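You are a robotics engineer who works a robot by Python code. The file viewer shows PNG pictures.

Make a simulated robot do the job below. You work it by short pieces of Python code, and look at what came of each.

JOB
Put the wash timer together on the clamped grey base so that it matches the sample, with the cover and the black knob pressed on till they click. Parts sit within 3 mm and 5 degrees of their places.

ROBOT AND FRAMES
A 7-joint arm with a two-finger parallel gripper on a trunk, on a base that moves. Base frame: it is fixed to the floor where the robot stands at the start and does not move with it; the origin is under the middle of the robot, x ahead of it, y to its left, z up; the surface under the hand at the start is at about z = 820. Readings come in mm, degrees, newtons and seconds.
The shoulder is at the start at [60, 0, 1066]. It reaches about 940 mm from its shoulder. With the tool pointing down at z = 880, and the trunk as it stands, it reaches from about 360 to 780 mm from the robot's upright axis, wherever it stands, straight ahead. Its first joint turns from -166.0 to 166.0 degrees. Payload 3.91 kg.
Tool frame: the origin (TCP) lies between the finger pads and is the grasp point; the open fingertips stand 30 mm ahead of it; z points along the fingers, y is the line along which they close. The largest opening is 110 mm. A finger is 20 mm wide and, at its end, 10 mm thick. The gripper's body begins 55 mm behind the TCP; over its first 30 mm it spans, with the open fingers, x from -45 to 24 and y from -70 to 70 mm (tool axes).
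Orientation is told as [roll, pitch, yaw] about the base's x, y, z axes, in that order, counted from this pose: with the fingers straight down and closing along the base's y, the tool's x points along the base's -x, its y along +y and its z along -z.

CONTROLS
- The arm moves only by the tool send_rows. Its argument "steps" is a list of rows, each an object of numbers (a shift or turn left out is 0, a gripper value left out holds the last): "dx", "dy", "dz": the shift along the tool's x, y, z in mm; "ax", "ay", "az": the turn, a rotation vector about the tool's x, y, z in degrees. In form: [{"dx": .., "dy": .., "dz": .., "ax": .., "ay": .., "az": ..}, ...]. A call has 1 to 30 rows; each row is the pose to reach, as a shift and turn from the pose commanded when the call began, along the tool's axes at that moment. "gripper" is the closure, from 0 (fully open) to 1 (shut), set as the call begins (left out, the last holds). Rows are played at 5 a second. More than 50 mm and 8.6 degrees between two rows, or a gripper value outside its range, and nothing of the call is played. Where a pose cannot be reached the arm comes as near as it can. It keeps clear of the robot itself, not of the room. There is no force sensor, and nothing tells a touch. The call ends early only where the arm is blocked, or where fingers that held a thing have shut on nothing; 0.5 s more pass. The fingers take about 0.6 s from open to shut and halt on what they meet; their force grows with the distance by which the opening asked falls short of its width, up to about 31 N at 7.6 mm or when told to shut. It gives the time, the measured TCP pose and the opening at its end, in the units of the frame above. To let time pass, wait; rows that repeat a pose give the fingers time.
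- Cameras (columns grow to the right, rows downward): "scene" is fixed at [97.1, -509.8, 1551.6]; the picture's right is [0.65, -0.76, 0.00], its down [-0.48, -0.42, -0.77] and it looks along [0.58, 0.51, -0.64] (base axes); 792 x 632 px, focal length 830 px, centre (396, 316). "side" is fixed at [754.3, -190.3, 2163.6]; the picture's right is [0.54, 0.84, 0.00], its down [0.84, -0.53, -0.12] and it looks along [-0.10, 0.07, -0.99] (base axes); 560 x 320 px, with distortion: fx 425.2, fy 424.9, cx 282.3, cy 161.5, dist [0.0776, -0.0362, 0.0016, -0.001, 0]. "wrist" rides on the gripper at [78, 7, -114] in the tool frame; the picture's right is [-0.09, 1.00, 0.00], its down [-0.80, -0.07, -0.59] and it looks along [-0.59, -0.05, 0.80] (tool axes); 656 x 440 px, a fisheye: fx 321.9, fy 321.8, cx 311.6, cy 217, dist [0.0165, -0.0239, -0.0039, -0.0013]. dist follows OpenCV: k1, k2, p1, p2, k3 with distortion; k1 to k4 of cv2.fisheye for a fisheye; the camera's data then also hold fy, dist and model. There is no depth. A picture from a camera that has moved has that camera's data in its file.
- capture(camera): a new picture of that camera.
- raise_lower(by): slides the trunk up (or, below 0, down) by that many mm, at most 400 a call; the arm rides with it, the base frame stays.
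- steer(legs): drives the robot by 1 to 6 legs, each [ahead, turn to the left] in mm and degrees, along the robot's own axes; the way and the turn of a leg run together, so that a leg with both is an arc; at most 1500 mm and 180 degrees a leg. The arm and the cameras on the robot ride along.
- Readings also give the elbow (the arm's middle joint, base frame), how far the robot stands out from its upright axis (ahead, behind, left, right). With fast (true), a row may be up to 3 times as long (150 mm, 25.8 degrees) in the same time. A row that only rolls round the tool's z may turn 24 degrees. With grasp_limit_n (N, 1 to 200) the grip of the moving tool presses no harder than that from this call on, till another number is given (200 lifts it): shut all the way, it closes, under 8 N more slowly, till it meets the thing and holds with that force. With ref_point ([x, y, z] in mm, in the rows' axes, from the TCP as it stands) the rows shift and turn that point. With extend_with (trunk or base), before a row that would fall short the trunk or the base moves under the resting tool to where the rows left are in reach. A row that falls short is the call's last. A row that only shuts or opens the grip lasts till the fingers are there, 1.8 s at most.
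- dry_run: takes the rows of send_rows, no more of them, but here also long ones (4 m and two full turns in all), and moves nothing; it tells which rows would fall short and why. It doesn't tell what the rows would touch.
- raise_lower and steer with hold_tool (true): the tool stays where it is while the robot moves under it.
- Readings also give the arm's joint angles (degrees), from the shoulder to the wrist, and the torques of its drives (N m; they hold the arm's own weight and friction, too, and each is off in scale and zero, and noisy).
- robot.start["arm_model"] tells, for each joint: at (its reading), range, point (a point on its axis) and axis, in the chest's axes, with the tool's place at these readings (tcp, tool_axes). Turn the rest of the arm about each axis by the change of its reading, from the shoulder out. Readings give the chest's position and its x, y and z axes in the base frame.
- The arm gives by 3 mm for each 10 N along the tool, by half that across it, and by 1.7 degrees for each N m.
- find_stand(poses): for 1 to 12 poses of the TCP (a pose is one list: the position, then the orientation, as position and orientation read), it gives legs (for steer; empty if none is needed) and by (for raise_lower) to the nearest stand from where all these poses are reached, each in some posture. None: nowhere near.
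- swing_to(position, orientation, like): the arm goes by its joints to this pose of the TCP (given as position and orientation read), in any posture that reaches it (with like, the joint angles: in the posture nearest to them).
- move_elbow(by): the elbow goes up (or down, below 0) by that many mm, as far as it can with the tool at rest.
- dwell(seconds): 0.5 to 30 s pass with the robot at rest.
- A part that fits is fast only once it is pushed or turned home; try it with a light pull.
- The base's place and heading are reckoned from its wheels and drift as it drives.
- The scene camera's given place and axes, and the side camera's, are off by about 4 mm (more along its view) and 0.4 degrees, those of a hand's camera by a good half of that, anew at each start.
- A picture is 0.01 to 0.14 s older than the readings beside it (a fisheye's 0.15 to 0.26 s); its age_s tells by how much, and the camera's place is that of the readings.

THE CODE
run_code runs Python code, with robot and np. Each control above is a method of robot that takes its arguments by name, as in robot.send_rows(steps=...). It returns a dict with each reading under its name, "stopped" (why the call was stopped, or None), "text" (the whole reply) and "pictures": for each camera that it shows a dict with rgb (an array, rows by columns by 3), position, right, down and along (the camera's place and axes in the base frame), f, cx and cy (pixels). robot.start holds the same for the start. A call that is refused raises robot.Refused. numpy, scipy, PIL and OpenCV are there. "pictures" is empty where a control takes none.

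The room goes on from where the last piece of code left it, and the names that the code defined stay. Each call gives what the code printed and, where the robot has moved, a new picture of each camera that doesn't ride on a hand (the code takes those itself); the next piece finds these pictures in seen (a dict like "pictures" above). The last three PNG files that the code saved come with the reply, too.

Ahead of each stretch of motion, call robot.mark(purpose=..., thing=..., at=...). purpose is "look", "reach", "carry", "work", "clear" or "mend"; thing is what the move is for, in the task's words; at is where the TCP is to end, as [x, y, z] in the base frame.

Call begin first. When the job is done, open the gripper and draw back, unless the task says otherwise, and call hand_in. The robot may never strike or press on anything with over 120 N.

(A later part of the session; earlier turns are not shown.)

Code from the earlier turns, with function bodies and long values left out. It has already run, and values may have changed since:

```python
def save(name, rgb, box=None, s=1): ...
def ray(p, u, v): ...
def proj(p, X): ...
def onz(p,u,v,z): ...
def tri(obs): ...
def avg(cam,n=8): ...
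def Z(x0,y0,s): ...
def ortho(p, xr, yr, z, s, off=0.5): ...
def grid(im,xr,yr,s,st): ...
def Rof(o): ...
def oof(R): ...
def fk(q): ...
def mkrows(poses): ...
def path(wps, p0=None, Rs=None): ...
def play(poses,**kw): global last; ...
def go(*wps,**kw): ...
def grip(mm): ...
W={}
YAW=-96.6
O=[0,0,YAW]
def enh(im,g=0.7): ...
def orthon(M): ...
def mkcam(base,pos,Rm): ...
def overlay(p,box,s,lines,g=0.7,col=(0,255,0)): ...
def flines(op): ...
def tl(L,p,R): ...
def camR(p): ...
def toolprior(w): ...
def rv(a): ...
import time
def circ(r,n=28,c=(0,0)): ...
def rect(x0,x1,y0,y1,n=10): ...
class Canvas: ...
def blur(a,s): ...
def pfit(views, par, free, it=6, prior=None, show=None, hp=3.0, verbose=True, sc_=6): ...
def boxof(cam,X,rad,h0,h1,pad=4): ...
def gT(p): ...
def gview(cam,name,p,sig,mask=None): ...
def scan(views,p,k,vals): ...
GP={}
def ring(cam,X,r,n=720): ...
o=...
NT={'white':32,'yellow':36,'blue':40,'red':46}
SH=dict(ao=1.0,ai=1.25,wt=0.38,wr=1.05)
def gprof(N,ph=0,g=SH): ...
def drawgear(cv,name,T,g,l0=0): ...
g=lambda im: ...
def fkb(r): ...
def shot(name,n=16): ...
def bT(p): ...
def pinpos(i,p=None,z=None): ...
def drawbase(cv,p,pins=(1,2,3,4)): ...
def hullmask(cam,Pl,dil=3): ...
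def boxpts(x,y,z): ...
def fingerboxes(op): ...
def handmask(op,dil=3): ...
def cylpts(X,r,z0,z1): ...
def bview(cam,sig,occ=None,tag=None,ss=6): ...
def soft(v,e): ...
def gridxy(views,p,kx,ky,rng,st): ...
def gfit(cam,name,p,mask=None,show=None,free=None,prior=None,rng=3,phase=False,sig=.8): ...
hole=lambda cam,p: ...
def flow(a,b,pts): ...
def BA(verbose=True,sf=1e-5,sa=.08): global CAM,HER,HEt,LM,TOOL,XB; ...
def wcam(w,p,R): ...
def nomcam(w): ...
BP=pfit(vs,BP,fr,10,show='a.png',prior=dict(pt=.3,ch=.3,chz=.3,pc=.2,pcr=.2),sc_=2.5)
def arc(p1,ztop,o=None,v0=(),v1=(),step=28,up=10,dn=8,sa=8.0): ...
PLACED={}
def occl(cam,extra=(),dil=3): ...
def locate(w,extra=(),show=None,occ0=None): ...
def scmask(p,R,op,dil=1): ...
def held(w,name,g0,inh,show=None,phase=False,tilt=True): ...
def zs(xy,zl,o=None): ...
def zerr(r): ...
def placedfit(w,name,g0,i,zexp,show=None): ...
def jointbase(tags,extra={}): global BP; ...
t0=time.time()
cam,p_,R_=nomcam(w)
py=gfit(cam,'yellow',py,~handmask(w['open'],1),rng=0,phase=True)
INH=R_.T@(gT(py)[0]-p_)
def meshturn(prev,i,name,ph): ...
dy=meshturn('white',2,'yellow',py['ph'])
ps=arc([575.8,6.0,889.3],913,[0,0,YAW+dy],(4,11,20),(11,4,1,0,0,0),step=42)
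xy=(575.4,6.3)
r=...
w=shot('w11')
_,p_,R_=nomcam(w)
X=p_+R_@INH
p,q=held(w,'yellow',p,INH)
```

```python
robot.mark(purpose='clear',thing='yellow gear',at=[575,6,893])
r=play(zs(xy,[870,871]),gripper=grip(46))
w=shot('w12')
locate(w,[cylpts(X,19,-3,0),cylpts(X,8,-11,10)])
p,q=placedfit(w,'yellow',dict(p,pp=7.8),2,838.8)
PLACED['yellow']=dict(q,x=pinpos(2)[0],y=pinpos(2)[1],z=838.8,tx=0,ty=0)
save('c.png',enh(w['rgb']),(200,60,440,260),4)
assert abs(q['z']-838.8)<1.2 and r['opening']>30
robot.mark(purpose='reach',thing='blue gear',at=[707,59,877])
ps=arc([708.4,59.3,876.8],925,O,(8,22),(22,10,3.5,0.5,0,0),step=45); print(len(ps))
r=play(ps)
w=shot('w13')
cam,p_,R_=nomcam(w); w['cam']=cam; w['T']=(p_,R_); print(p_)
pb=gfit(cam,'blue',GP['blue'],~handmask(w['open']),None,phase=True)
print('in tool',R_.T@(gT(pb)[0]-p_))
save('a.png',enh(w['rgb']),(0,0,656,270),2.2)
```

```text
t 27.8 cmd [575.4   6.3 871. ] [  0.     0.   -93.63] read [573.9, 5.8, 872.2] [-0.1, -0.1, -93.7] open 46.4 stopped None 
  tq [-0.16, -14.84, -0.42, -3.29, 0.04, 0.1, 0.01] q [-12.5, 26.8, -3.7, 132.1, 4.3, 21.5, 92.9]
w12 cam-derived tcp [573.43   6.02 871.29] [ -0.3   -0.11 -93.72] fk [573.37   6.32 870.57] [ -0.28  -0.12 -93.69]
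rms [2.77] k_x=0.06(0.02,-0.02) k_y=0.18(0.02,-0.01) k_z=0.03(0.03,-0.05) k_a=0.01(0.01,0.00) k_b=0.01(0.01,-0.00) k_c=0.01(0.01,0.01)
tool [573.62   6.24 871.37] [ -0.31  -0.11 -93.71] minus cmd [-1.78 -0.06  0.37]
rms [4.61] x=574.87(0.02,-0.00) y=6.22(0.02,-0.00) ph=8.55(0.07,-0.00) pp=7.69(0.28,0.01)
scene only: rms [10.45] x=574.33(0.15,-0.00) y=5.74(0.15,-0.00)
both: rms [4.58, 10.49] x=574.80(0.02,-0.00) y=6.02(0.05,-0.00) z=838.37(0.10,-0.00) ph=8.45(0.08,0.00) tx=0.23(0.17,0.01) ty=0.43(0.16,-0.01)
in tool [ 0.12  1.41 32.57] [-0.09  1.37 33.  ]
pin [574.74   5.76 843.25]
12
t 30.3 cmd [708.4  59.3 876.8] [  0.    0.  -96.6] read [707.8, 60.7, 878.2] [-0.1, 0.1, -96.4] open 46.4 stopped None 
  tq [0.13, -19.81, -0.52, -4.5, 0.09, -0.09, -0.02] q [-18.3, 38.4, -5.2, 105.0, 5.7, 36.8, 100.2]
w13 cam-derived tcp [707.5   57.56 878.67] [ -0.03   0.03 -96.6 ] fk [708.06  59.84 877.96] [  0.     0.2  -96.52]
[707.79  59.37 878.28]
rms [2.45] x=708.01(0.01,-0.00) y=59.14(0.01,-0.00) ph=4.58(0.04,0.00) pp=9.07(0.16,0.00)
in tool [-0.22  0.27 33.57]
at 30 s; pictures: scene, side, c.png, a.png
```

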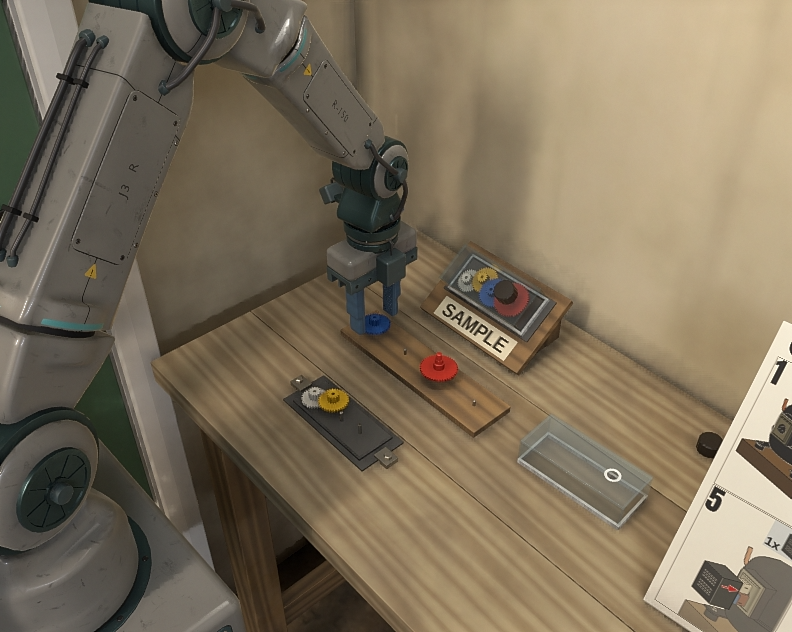

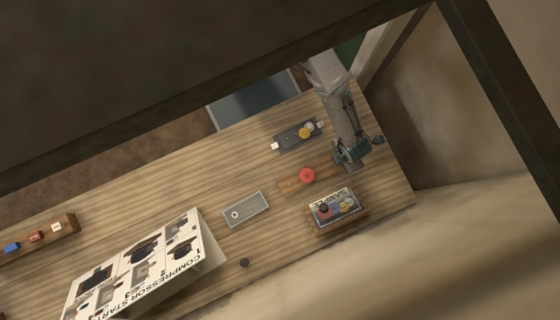

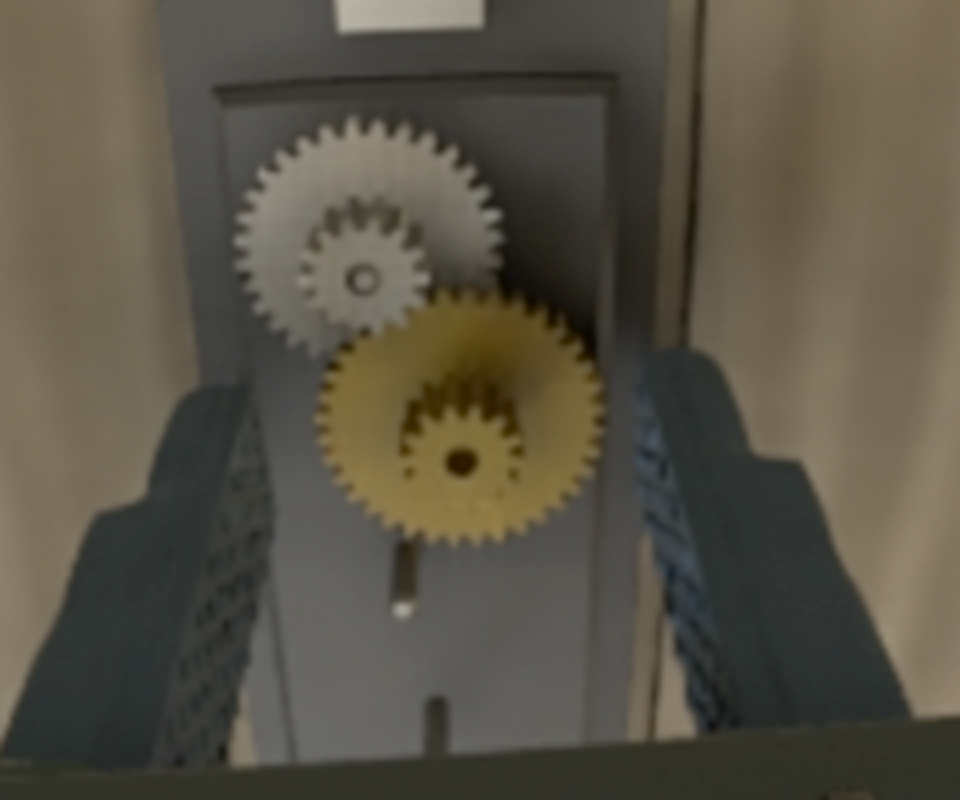

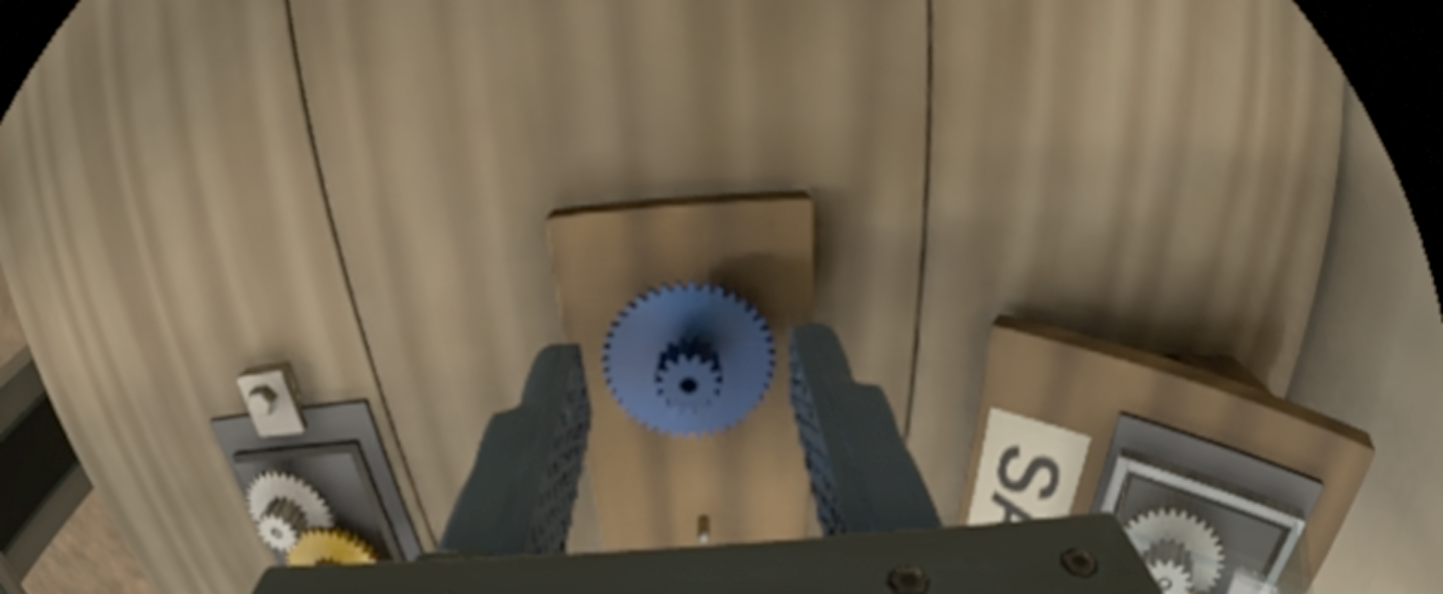

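```python
r=play(zs((708.5,59.2),[875.8]),gripper=1.0,grasp_limit_n=15)
w=shot('w14')
cam,p_,R_=locate(w)
pb=gfit(cam,'blue',dict(pb,x=707.4,y=58.8,pp=9.4),~handmask(w['open'],1),rng=0,phase=True); INH=R_.T@(gT(pb)[0]-p_); print(INH)
assert 10<r['opening']<14.5 and np.abs(INH[:2]).max()<2
dy=meshturn('yellow',3,'blue',pb['ph']); print('turn',dy)
robot.mark(purpose='carry',thing='blue gear',at=[563,-18,876])
o=[0,0,YAW+dy]; tg=pinpos(3)+[0,0,19]-Rof(o)@INH+[0.9,0.6,-0.3]
ps=arc(tg,918,o,(4,11,20),(11,4,1,0,0,0),step=42); print(len(ps))
r=play(ps)
w=shot('w15')
_,p_,R_=nomcam(w); X=p_+R_@INH
locate(w,[cylpts(X,21,-3,0),cylpts(X,8,-16,10)])
p,q=held(w,'blue',dict(pb,ph=pb['ph']+dy),INH,'c.png',phase=True); print(pinpos(3),meshturn('yellow',3,'blue',q['ph']))
gfit(w['cam'],'yellow',PLACED['yellow'],~(handmask(w['open'])|hullmask(w['cam'],[cylpts(X,21,-3,0),cylpts(pinpos(1),8,-8,1)],2)),rng=0)
save('a.png',enh(w['rgb']),(200,0,440,260),4)
save('b.png',w['sc']['rgb'],(275,340,415,480),7)
```

```text
t 31.5 cmd [708.5  59.2 875.8] [  0.    0.  -96.6] read [708.7, 59.7, 876.8] [0.0, 0.1, -96.4] open 20.9 stopped None 
  tq [-0.23, -19.03, -0.53, -4.53, 0.15, -0.15, 0.01] q [-18.2, 38.6, -5.2, 105.0, 5.7, 36.6, 100.1]
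w14 cam-derived tcp [707.44  57.81 877.42] [ -0.16  -0.   -96.52] fk [708.26  58.88 876.2 ] [  0.01   0.17 -96.52]
rms [5.38] k_x=-0.08(0.07,0.01) k_y=0.10(0.06,0.05) k_z=-0.05(0.07,0.05) k_a=0.00(0.01,-0.00) k_b=-0.01(0.01,-0.00) k_c=0.00(0.02,0.01)
tool [708.07  58.9  876.75] [ -0.15  -0.   -96.52] minus cmd [-0.43 -0.3   0.95]
rms [4.42] x=708.08(0.04,-0.00) y=58.91(0.04,-0.00) ph=4.97(0.13,0.00) pp=8.64(0.53,0.00)
[ 0.02  0.1  32.05]
Traceback (most recent call last):
  File "code36", line 6, in <module>
    assert 10<r['opening']<14.5 and np.abs(INH[:2]).max()<2
           ^^^^^^^^^^^^^^^^^^^^^^^^^^^^^^^^^^^^^^^^^^^^^^^^
AssertionError
at 32 s; pictures: scene, side
```

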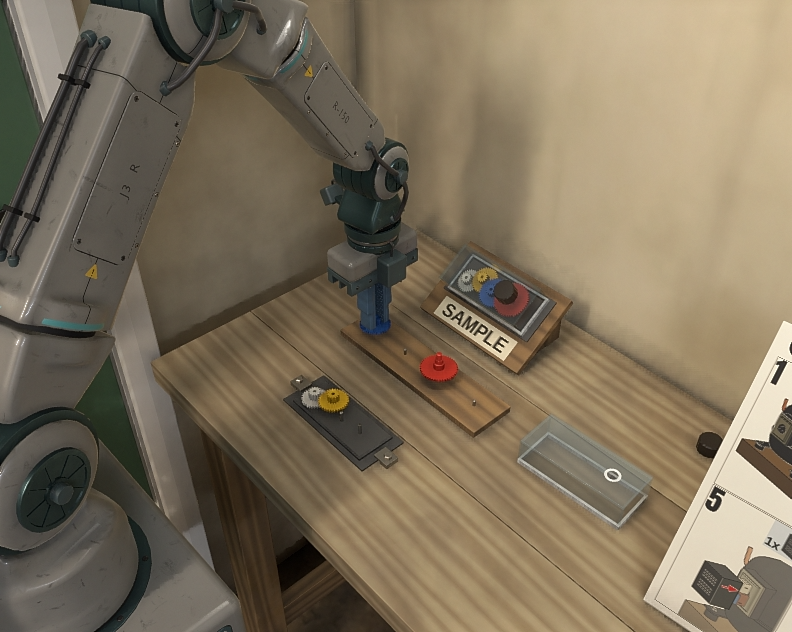

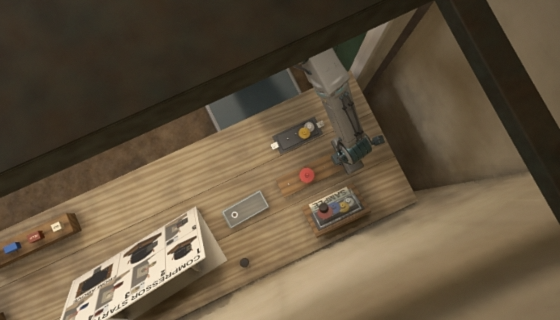

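```python
w=shot('w14b')
save('a.png',np.concatenate([enh(w['rgb'][90:260,240:390],.55),enh(W['w9']['rgb'][90:260,240:390],.55)],1),None,4.5)
```

```text
w14b cam-derived tcp [707.44  57.81 877.42] [ -0.16  -0.   -96.52] fk [708.26  58.88 876.2 ] [  0.01   0.17 -96.52]
at 32 s; pictures: a.png
```

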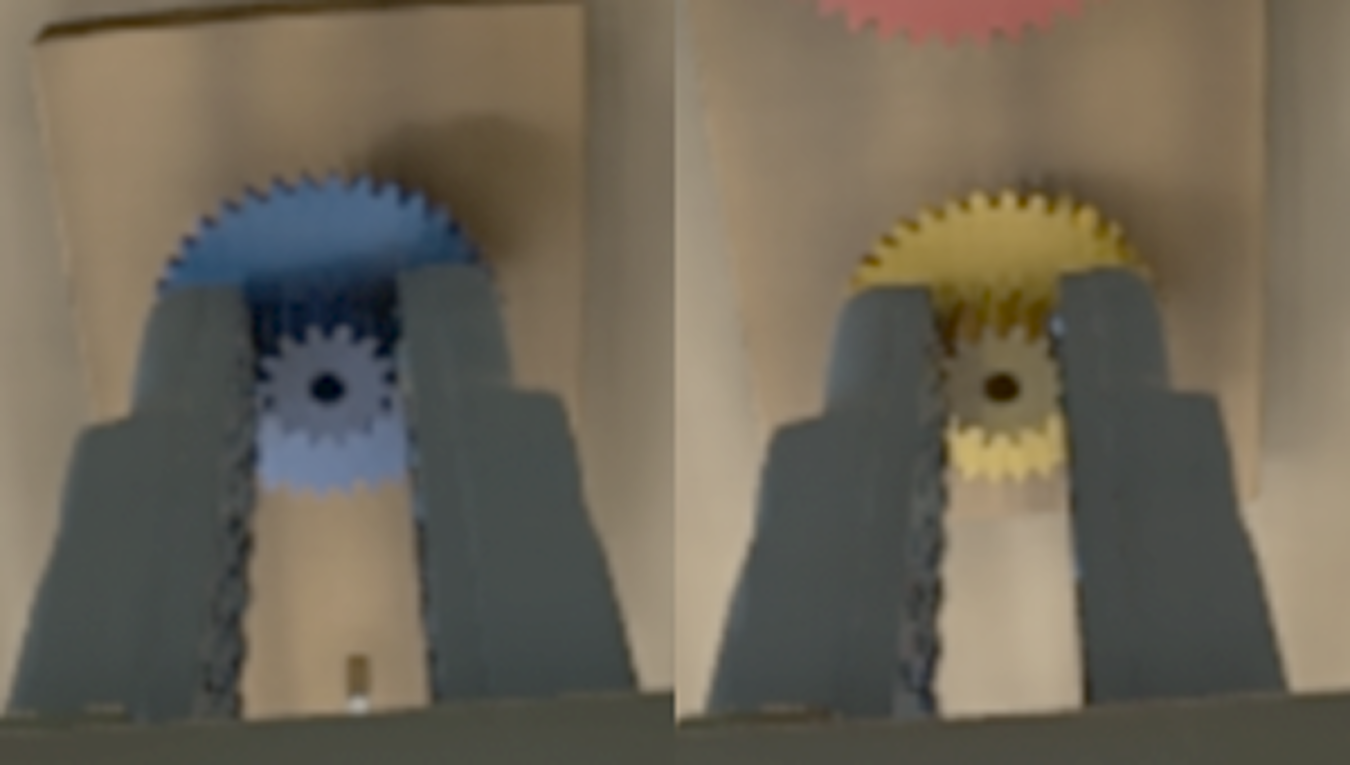

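```python
last=r=robot.dwell(seconds=0.5); print(r['opening'],r['position'])
w=shot('w14')
cam,p_,R_=locate(w)
pb=gfit(cam,'blue',dict(pb,pp=9.4),~handmask(w['open'],1),rng=0,phase=True); INH=R_.T@(gT(pb)[0]-p_); print(INH)
assert 10<r['opening']<14.5 and np.abs(INH[:2]).max()<2
dy=meshturn('yellow',3,'blue',pb['ph']); print('turn',dy)
robot.mark(purpose='carry',thing='blue gear',at=[563,-18,876])
o=[0,0,YAW+dy]; tg=pinpos(3)+[0,0,19]-Rof(o)@INH+[0.9,0.6,-0.3]
ps=arc(tg,918,o,(4,11,20),(11,4,1,0,0,0),step=42); print(len(ps))
r=play(ps)
w=shot('w15')
_,p_,R_=nomcam(w); X=p_+R_@INH
locate(w,[cylpts(X,21,-3,0),cylpts(X,8,-16,10)])
p,q=held(w,'blue',dict(pb,ph=pb['ph']+dy),INH,'c.png',phase=True); print(pinpos(3),meshturn('yellow',3,'blue',q['ph']))
gfit(w['cam'],'yellow',PLACED['yellow'],~(handmask(w['open'])|hullmask(w['cam'],[cylpts(X,21,-3,0),cylpts(pinpos(1),8,-8,1)],2)),rng=0)
save('a.png',enh(w['rgb']),(200,0,440,260),4)
save('b.png',w['sc']['rgb'],(275,340,415,480),7)
```

```text
12.3 [708.9, 60.1, 877.2]
w14 cam-derived tcp [707.43  58.08 877.74] [ -0.17  -0.02 -96.52] fk [707.77  59.73 876.2 ] [ -0.09   0.15 -96.42]
rms [5.56] k_x=-0.12(0.07,-0.01) k_y=-0.42(0.07,0.01) k_z=-0.15(0.07,0.02) k_a=0.00(0.01,0.00) k_b=-0.01(0.01,-0.00) k_c=0.02(0.02,0.00)
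tool [707.96  58.89 876.89] [ -0.16  -0.01 -96.5 ] minus cmd [-0.54 -0.31  1.09]
rms [3.17] x=707.90(0.03,-0.00) y=58.89(0.03,-0.00) ph=5.00(0.10,-0.00) pp=8.41(0.55,-0.05)
[-0.    0.03 32.18]
turn -0.6434036692842255
14
t 35.2 cmd [563.87 -17.77 894.13] [  0.     0.   -97.24] read [562.5, -17.3, 895.4] [0.0, 0.0, -97.4] open 12.1 stopped None 
  tq [0.24, -13.4, -0.12, -3.57, 0.1, -0.01, -0.03] q [-10.2, 22.1, -5.5, 134.1, 5.1, 23.9, 91.9]
w15 cam-derived tcp [561.29 -18.91 894.4 ] [ -0.06   0.   -97.53] fk [562.7  -18.35 894.47] [  0.07   0.01 -97.44]
rms [4.03] k_x=0.04(0.03,-0.00) k_y=0.20(0.04,0.05) k_z=0.59(0.06,0.01) k_a=-0.01(0.01,-0.01) k_b=0.01(0.01,-0.00) k_c=0.04(0.02,-0.00)
tool [562.24 -18.01 895.36] [ -0.07  -0.01 -97.48] minus cmd [-1.64 -0.24  1.23]
rms [2.86] x=562.18(0.03,-0.00) y=-18.07(0.04,0.00) ph=3.42(0.13,-0.00) pp=10.31(0.67,-0.02)
scene only: rms [7.87] x=562.43(0.16,-0.00) y=-17.59(0.16,0.01)
both: rms [2.86, 7.86] x=562.21(0.04,-0.01) y=-17.93(0.07,0.00) z=863.43(0.12,0.02) ph=3.46(0.14,-0.02) tx=-0.04(0.32,-0.11) ty=-0.02(0.29,0.09)
in tool [-0.05 -0.01 32.18] [ 0.08  0.   31.92]
[563.   -18.38 843.25] 0.892578508628926
rms [3.5] x=574.87(0.02,0.00) y=6.31(0.02,0.00) ph=8.96(0.09,0.02) pp=7.35(0.30,-0.02)
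at 35 s; pictures: scene, side, c.png, a.png, b.png
```

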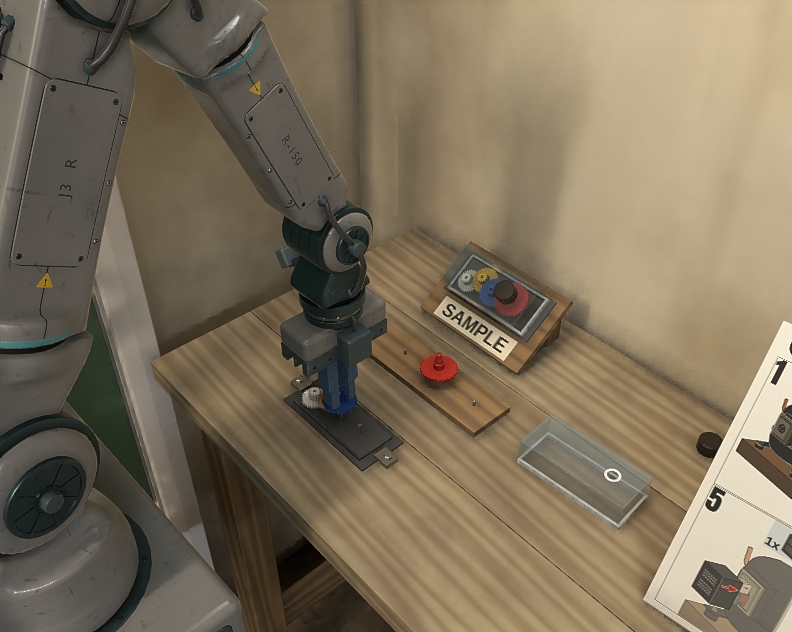

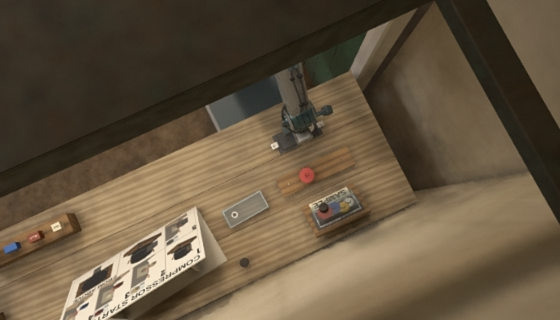

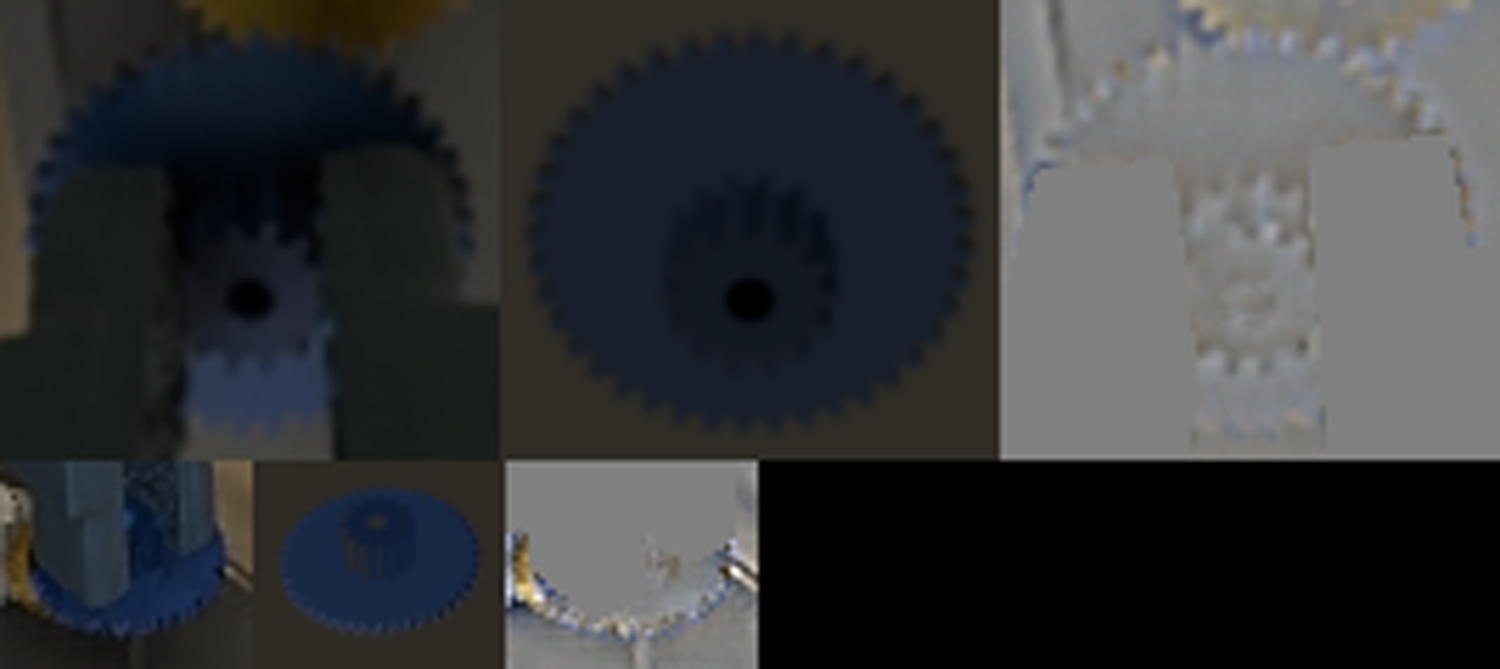

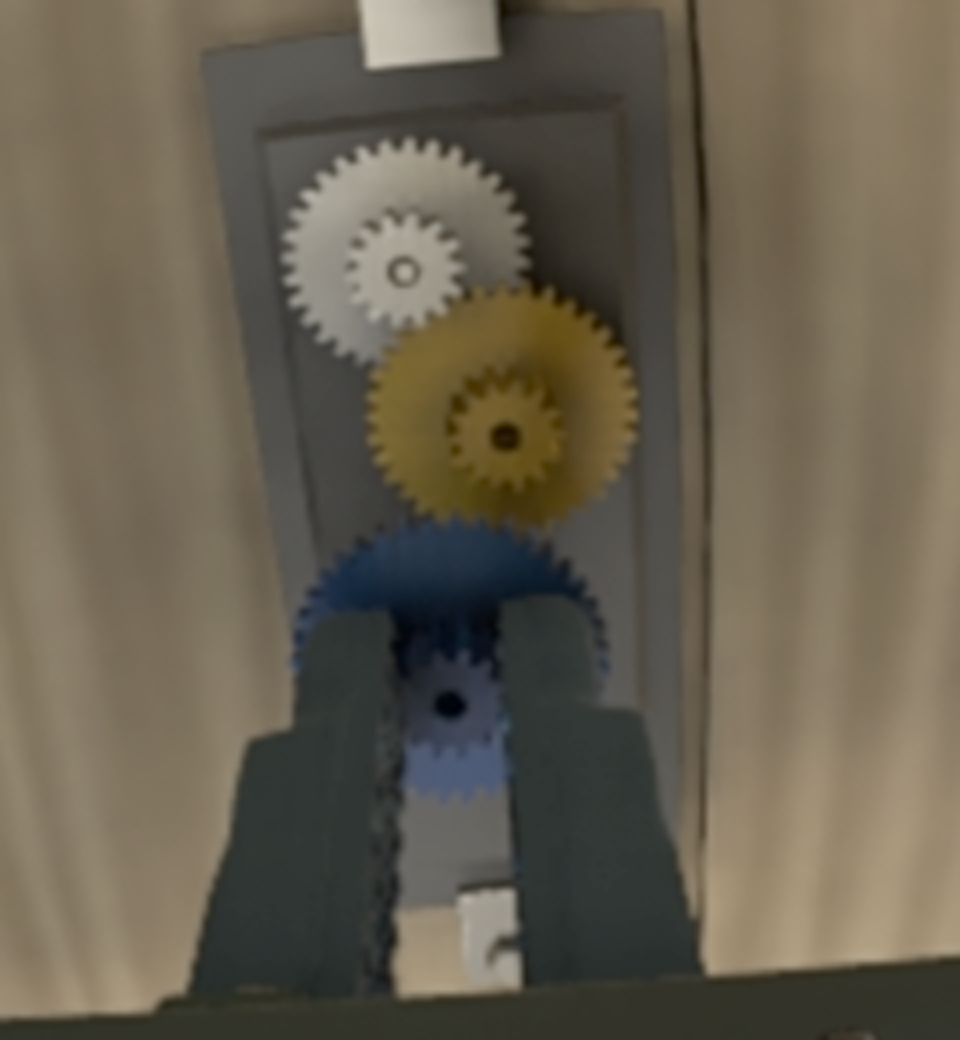

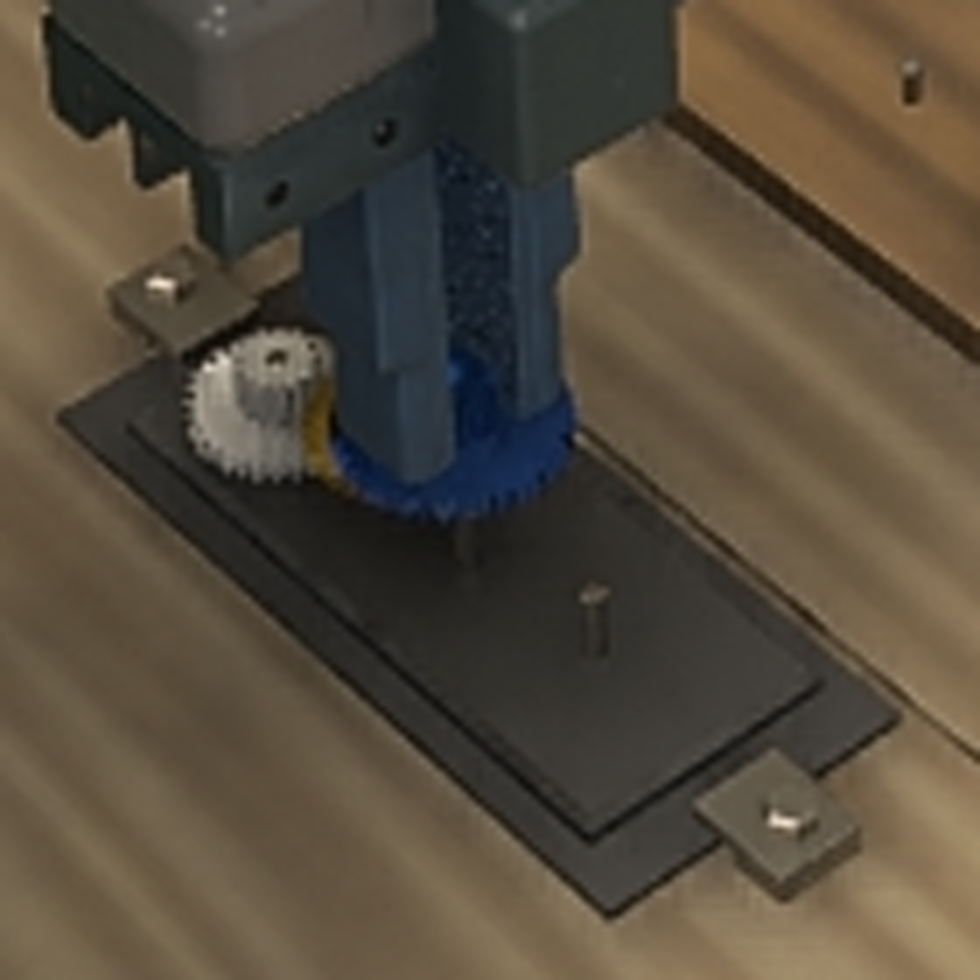

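```python
xy=(564.6,-17.95); o=[0,0,-96.45]
r=play(zs(xy,[892.5,891,889.5,887.5,885],o))
print('zerr',zerr(r))
if zerr(r)<2.6:
    r=play(zs(xy,[881.5,878.5,876,874.6,874.4])); print('zerr',zerr(r))
w=shot('w16')
_,p_,R_=nomcam(w); X=p_+R_@INH
locate(w,[cylpts(X,21,-3,0),cylpts(X,8,-16,10)])
p,q=held(w,'blue',dict(p,ph=p['ph']+.8),INH)
save('a.png',enh(w['rgb']),(200,0,440,260),4)
save('b.png',w['sc']['rgb'],(275,340,415,480),7)
```

```text
t 36.6 cmd [564.6  -17.95 885.  ] [  0.     0.   -96.45] read [563.2, -18.1, 885.3] [0.1, -0.1, -96.4] open 12.1 stopped None 
  tq [-0.24, -13.16, 0.57, -3.16, 0.28, 0.37, -0.05] q [-10.0, 23.5, -5.2, 134.2, 5.1, 22.4, 91.1]
zerr 0.4274756739014265
t 37.6 cmd [564.6  -17.95 874.4 ] [  0.     0.   -96.45] read [562.5, -17.3, 873.8] [0.0, 0.0, -96.4] open 12.1 stopped None 
  tq [0.26, -13.9, 0.35, -3.05, 0.21, -0.07, -0.05] q [-9.5, 25.2, -4.7, 134.2, 5.6, 20.7, 90.5]
zerr 0.14287410256815747
w16 cam-derived tcp [563.59 -18.53 875.05] [  0.04  -0.04 -96.48] fk [563.4  -18.27 874.91] [  0.07  -0.01 -96.47]
rms [4.92] k_x=-0.22(0.03,0.03) k_y=-0.39(0.03,-0.07) k_z=0.55(0.06,0.07) k_a=0.00(0.01,0.02) k_b=0.01(0.01,0.01) k_c=0.00(0.02,-0.01)
tool [562.92 -18.42 875.14] [  0.02  -0.04 -96.47] minus cmd [-1.68 -0.47  0.74]
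rms [4.29] x=562.91(0.06,-0.00) y=-18.45(0.06,0.00) ph=4.35(0.24,-0.02) pp=9.82(0.91,-0.02)
scene only: rms [6.06] x=563.50(0.19,0.02) y=-17.90(0.20,0.04)
both: rms [4.29, 6.08] x=562.98(0.07,-0.00) y=-18.28(0.10,0.01) z=843.31(0.15,0.02) ph=4.54(0.24,-0.00) tx=-0.10(0.50,-0.04) ty=-0.04(0.41,0.02)
in tool [-0.   -0.02 32.18] [ 0.17  0.02 31.83]
at 38 s; pictures: scene, side, a.png, b.png
```

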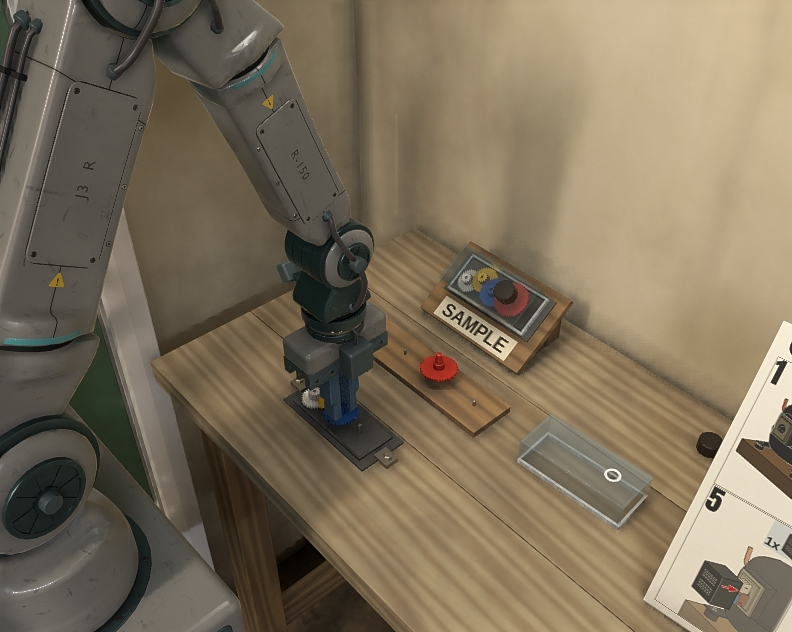

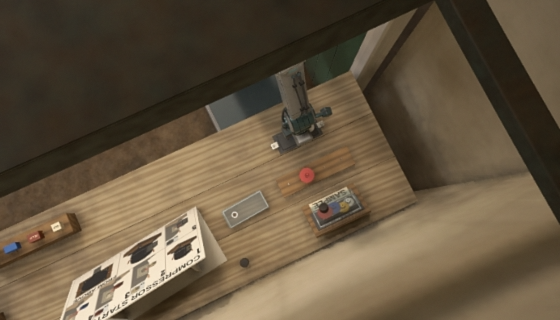

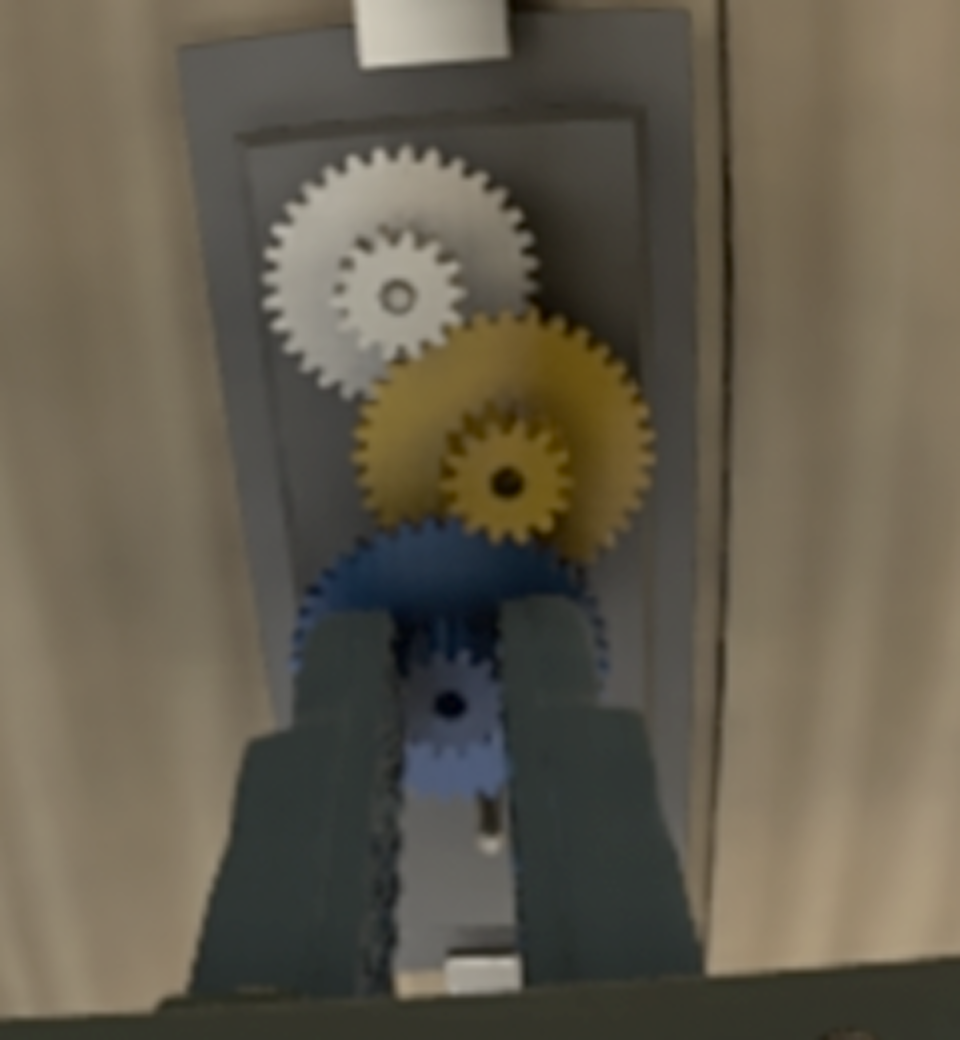

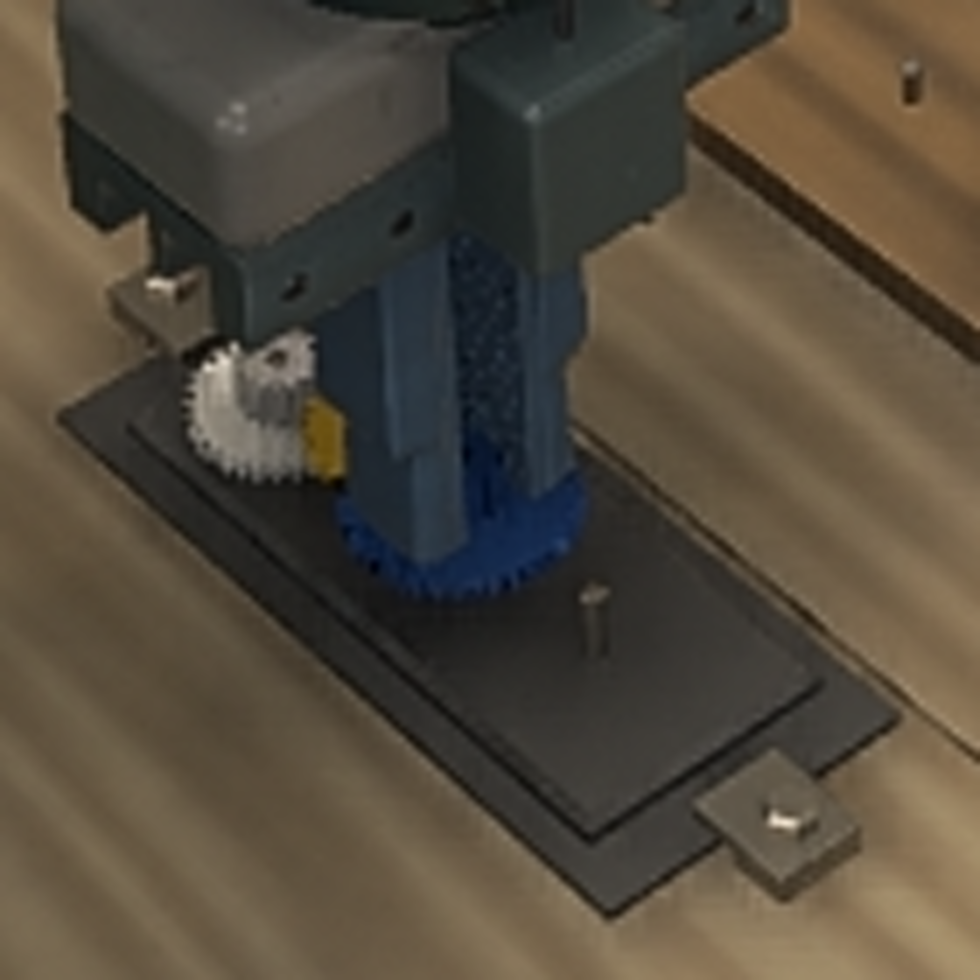

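```python
c9=nomcam(W['w9'])[0]
pr_=gfit(c9,'red',dict(GP['red'],**SH),None,None,phase=True,rng=1.5)
dd=np.array([pr_['x']-GP['red']['x'],pr_['y']-GP['red']['y'],0]); c9=mkcam(c9,c9['position']-dd,camR(c9))
pr_.update(x=GP['red']['x'],y=GP['red']['y'])
vs=[gview(c9,'red',pr_,.8),gview(CAM['w2'],'red',pr_,.8),gview(CAM['sc'],'red',pr_,.35)]
pr_=pfit(vs,pr_,dict(x=.2,y=.2,z=.2,ph=.5,ao=.15,ai=.15,t=.2,r1=.2,h1=.3,r2=.2,h2=.3,r3=.2,h3=.3),10,show='b.png',sc_=4); pr_.pop('rms'); GP['red']=pr_
robot.mark(purpose='clear',thing='blue gear',at=[563,-18,898])
r=play(zs(xy,[875,876]),gripper=grip(46))
w=shot('w17')
locate(w,[cylpts(X,21,-3,0),cylpts(X,8,-16,10)])
p,q=placedfit(w,'blue',dict(p,pp=9.4),3,843.5)
PLACED['blue']=dict(q,x=pinpos(3)[0],y=pinpos(3)[1],z=843.5,tx=0,ty=0)
save('c.png',enh(w['rgb']),(200,20,440,260),4)
assert abs(q['z']-843.5)<1.2 and r['opening']>30
robot.mark(purpose='reach',thing='red gear',at=[692,-62,881])
ps=arc([693.2,-61.4,880.6],932,O,(8,22),(27,13,4.5,0.5,0,0),step=45); print(len(ps))
r=play(ps)
w=shot('w18')
cam,p_,R_=nomcam(w); w['cam']=cam; w['T']=(p_,R_); print(p_)
pr_=gfit(cam,'red',GP['red'],~handmask(w['open']),None,phase=True)
print('in tool',R_.T@(gT(pr_)[0]-p_))
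save('a.png',enh(w['rgb']),(0,0,656,270),2.2)
```

```text
rms [2.28] x=692.56(0.01,-0.00) y=-61.75(0.01,0.00) ph=6.90(0.02,0.01)
rms [2.14, 3.75, 9.53] x=691.97(0.01,-0.00) y=-61.89(0.01,0.00) z=849.64(0.05,0.00) ph=6.97(0.02,0.01) ao=0.71(0.02,0.00) ai=1.03(0.02,0.00) t=5.13(0.15,0.17) r1=6.74(0.02,-0.00) h1=8.40(0.12,0.00) r2=4.78(0.04,0.00) h2=13.54(0.16,0.00) r3=2.70(0.02,-0.01) h3=22.08(0.13,-0.02)
t 38.7 cmd [564.6  -17.95 876.  ] [  0.     0.   -96.45] read [563.3, -17.3, 875.9] [0.0, 0.0, -96.4] open 46.0 stopped None 
  tq [-0.25, -14.25, -0.49, -3.32, -0.01, 0.09, 0.02] q [-9.6, 25.0, -4.8, 134.1, 5.6, 21.0, 90.5]
w17 cam-derived tcp [561.52 -19.39 877.73] [ -0.09  -0.09 -96.48] fk [563.91 -18.2  876.45] [  0.07  -0.01 -96.46]
rms [3.57] k_x=0.26(0.03,0.03) k_y=0.03(0.03,-0.00) k_z=-0.07(0.03,0.03) k_a=0.01(0.01,0.00) k_b=-0.01(0.01,0.00) k_c=0.02(0.01,-0.00)
tool [563.21 -18.26 876.62] [ -0.08  -0.08 -96.46] minus cmd [-1.39 -0.31  0.62]
rms [4.68] x=563.20(0.02,-0.00) y=-18.13(0.02,-0.00) ph=4.75(0.09,-0.01) pp=9.12(0.30,-0.01)
scene only: rms [6.85] x=562.87(0.13,0.00) y=-18.42(0.14,0.00)
both: rms [4.67, 6.86] x=563.13(0.03,-0.00) y=-18.32(0.05,-0.01) z=843.20(0.09,-0.02) ph=4.69(0.11,0.00) tx=-0.34(0.21,0.00) ty=0.24(0.19,0.00)
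in tool [ 0.18  0.02 33.12] [-0.01 -0.03 33.42]
pin [563.   -18.38 843.25]
12
t 41.2 cmd [693.2 -61.4 880.6] [  0.    0.  -96.6] read [691.3, -61.8, 879.9] [0.0, 0.0, -96.4] open 46.0 stopped None 
  tq [0.18, -19.12, -0.41, -4.44, 0.11, -0.06, -0.03] q [-4.0, 36.2, -4.7, 109.0, 4.8, 35.0, 86.7]
w18 cam-derived tcp [691.88 -62.1  880.99] [ -0.1   -0.06 -96.59] fk [691.97 -62.13 880.33] [ -0.01  -0.02 -96.41]
[691.71 -62.01 880.41]
rms [3.02] x=692.55(0.02,0.00) y=-61.79(0.02,-0.00) ph=7.04(0.06,0.00)
in tool [ 0.34  0.86 30.77]
at 41 s; pictures: scene, side, b.png, c.png, a.png
```

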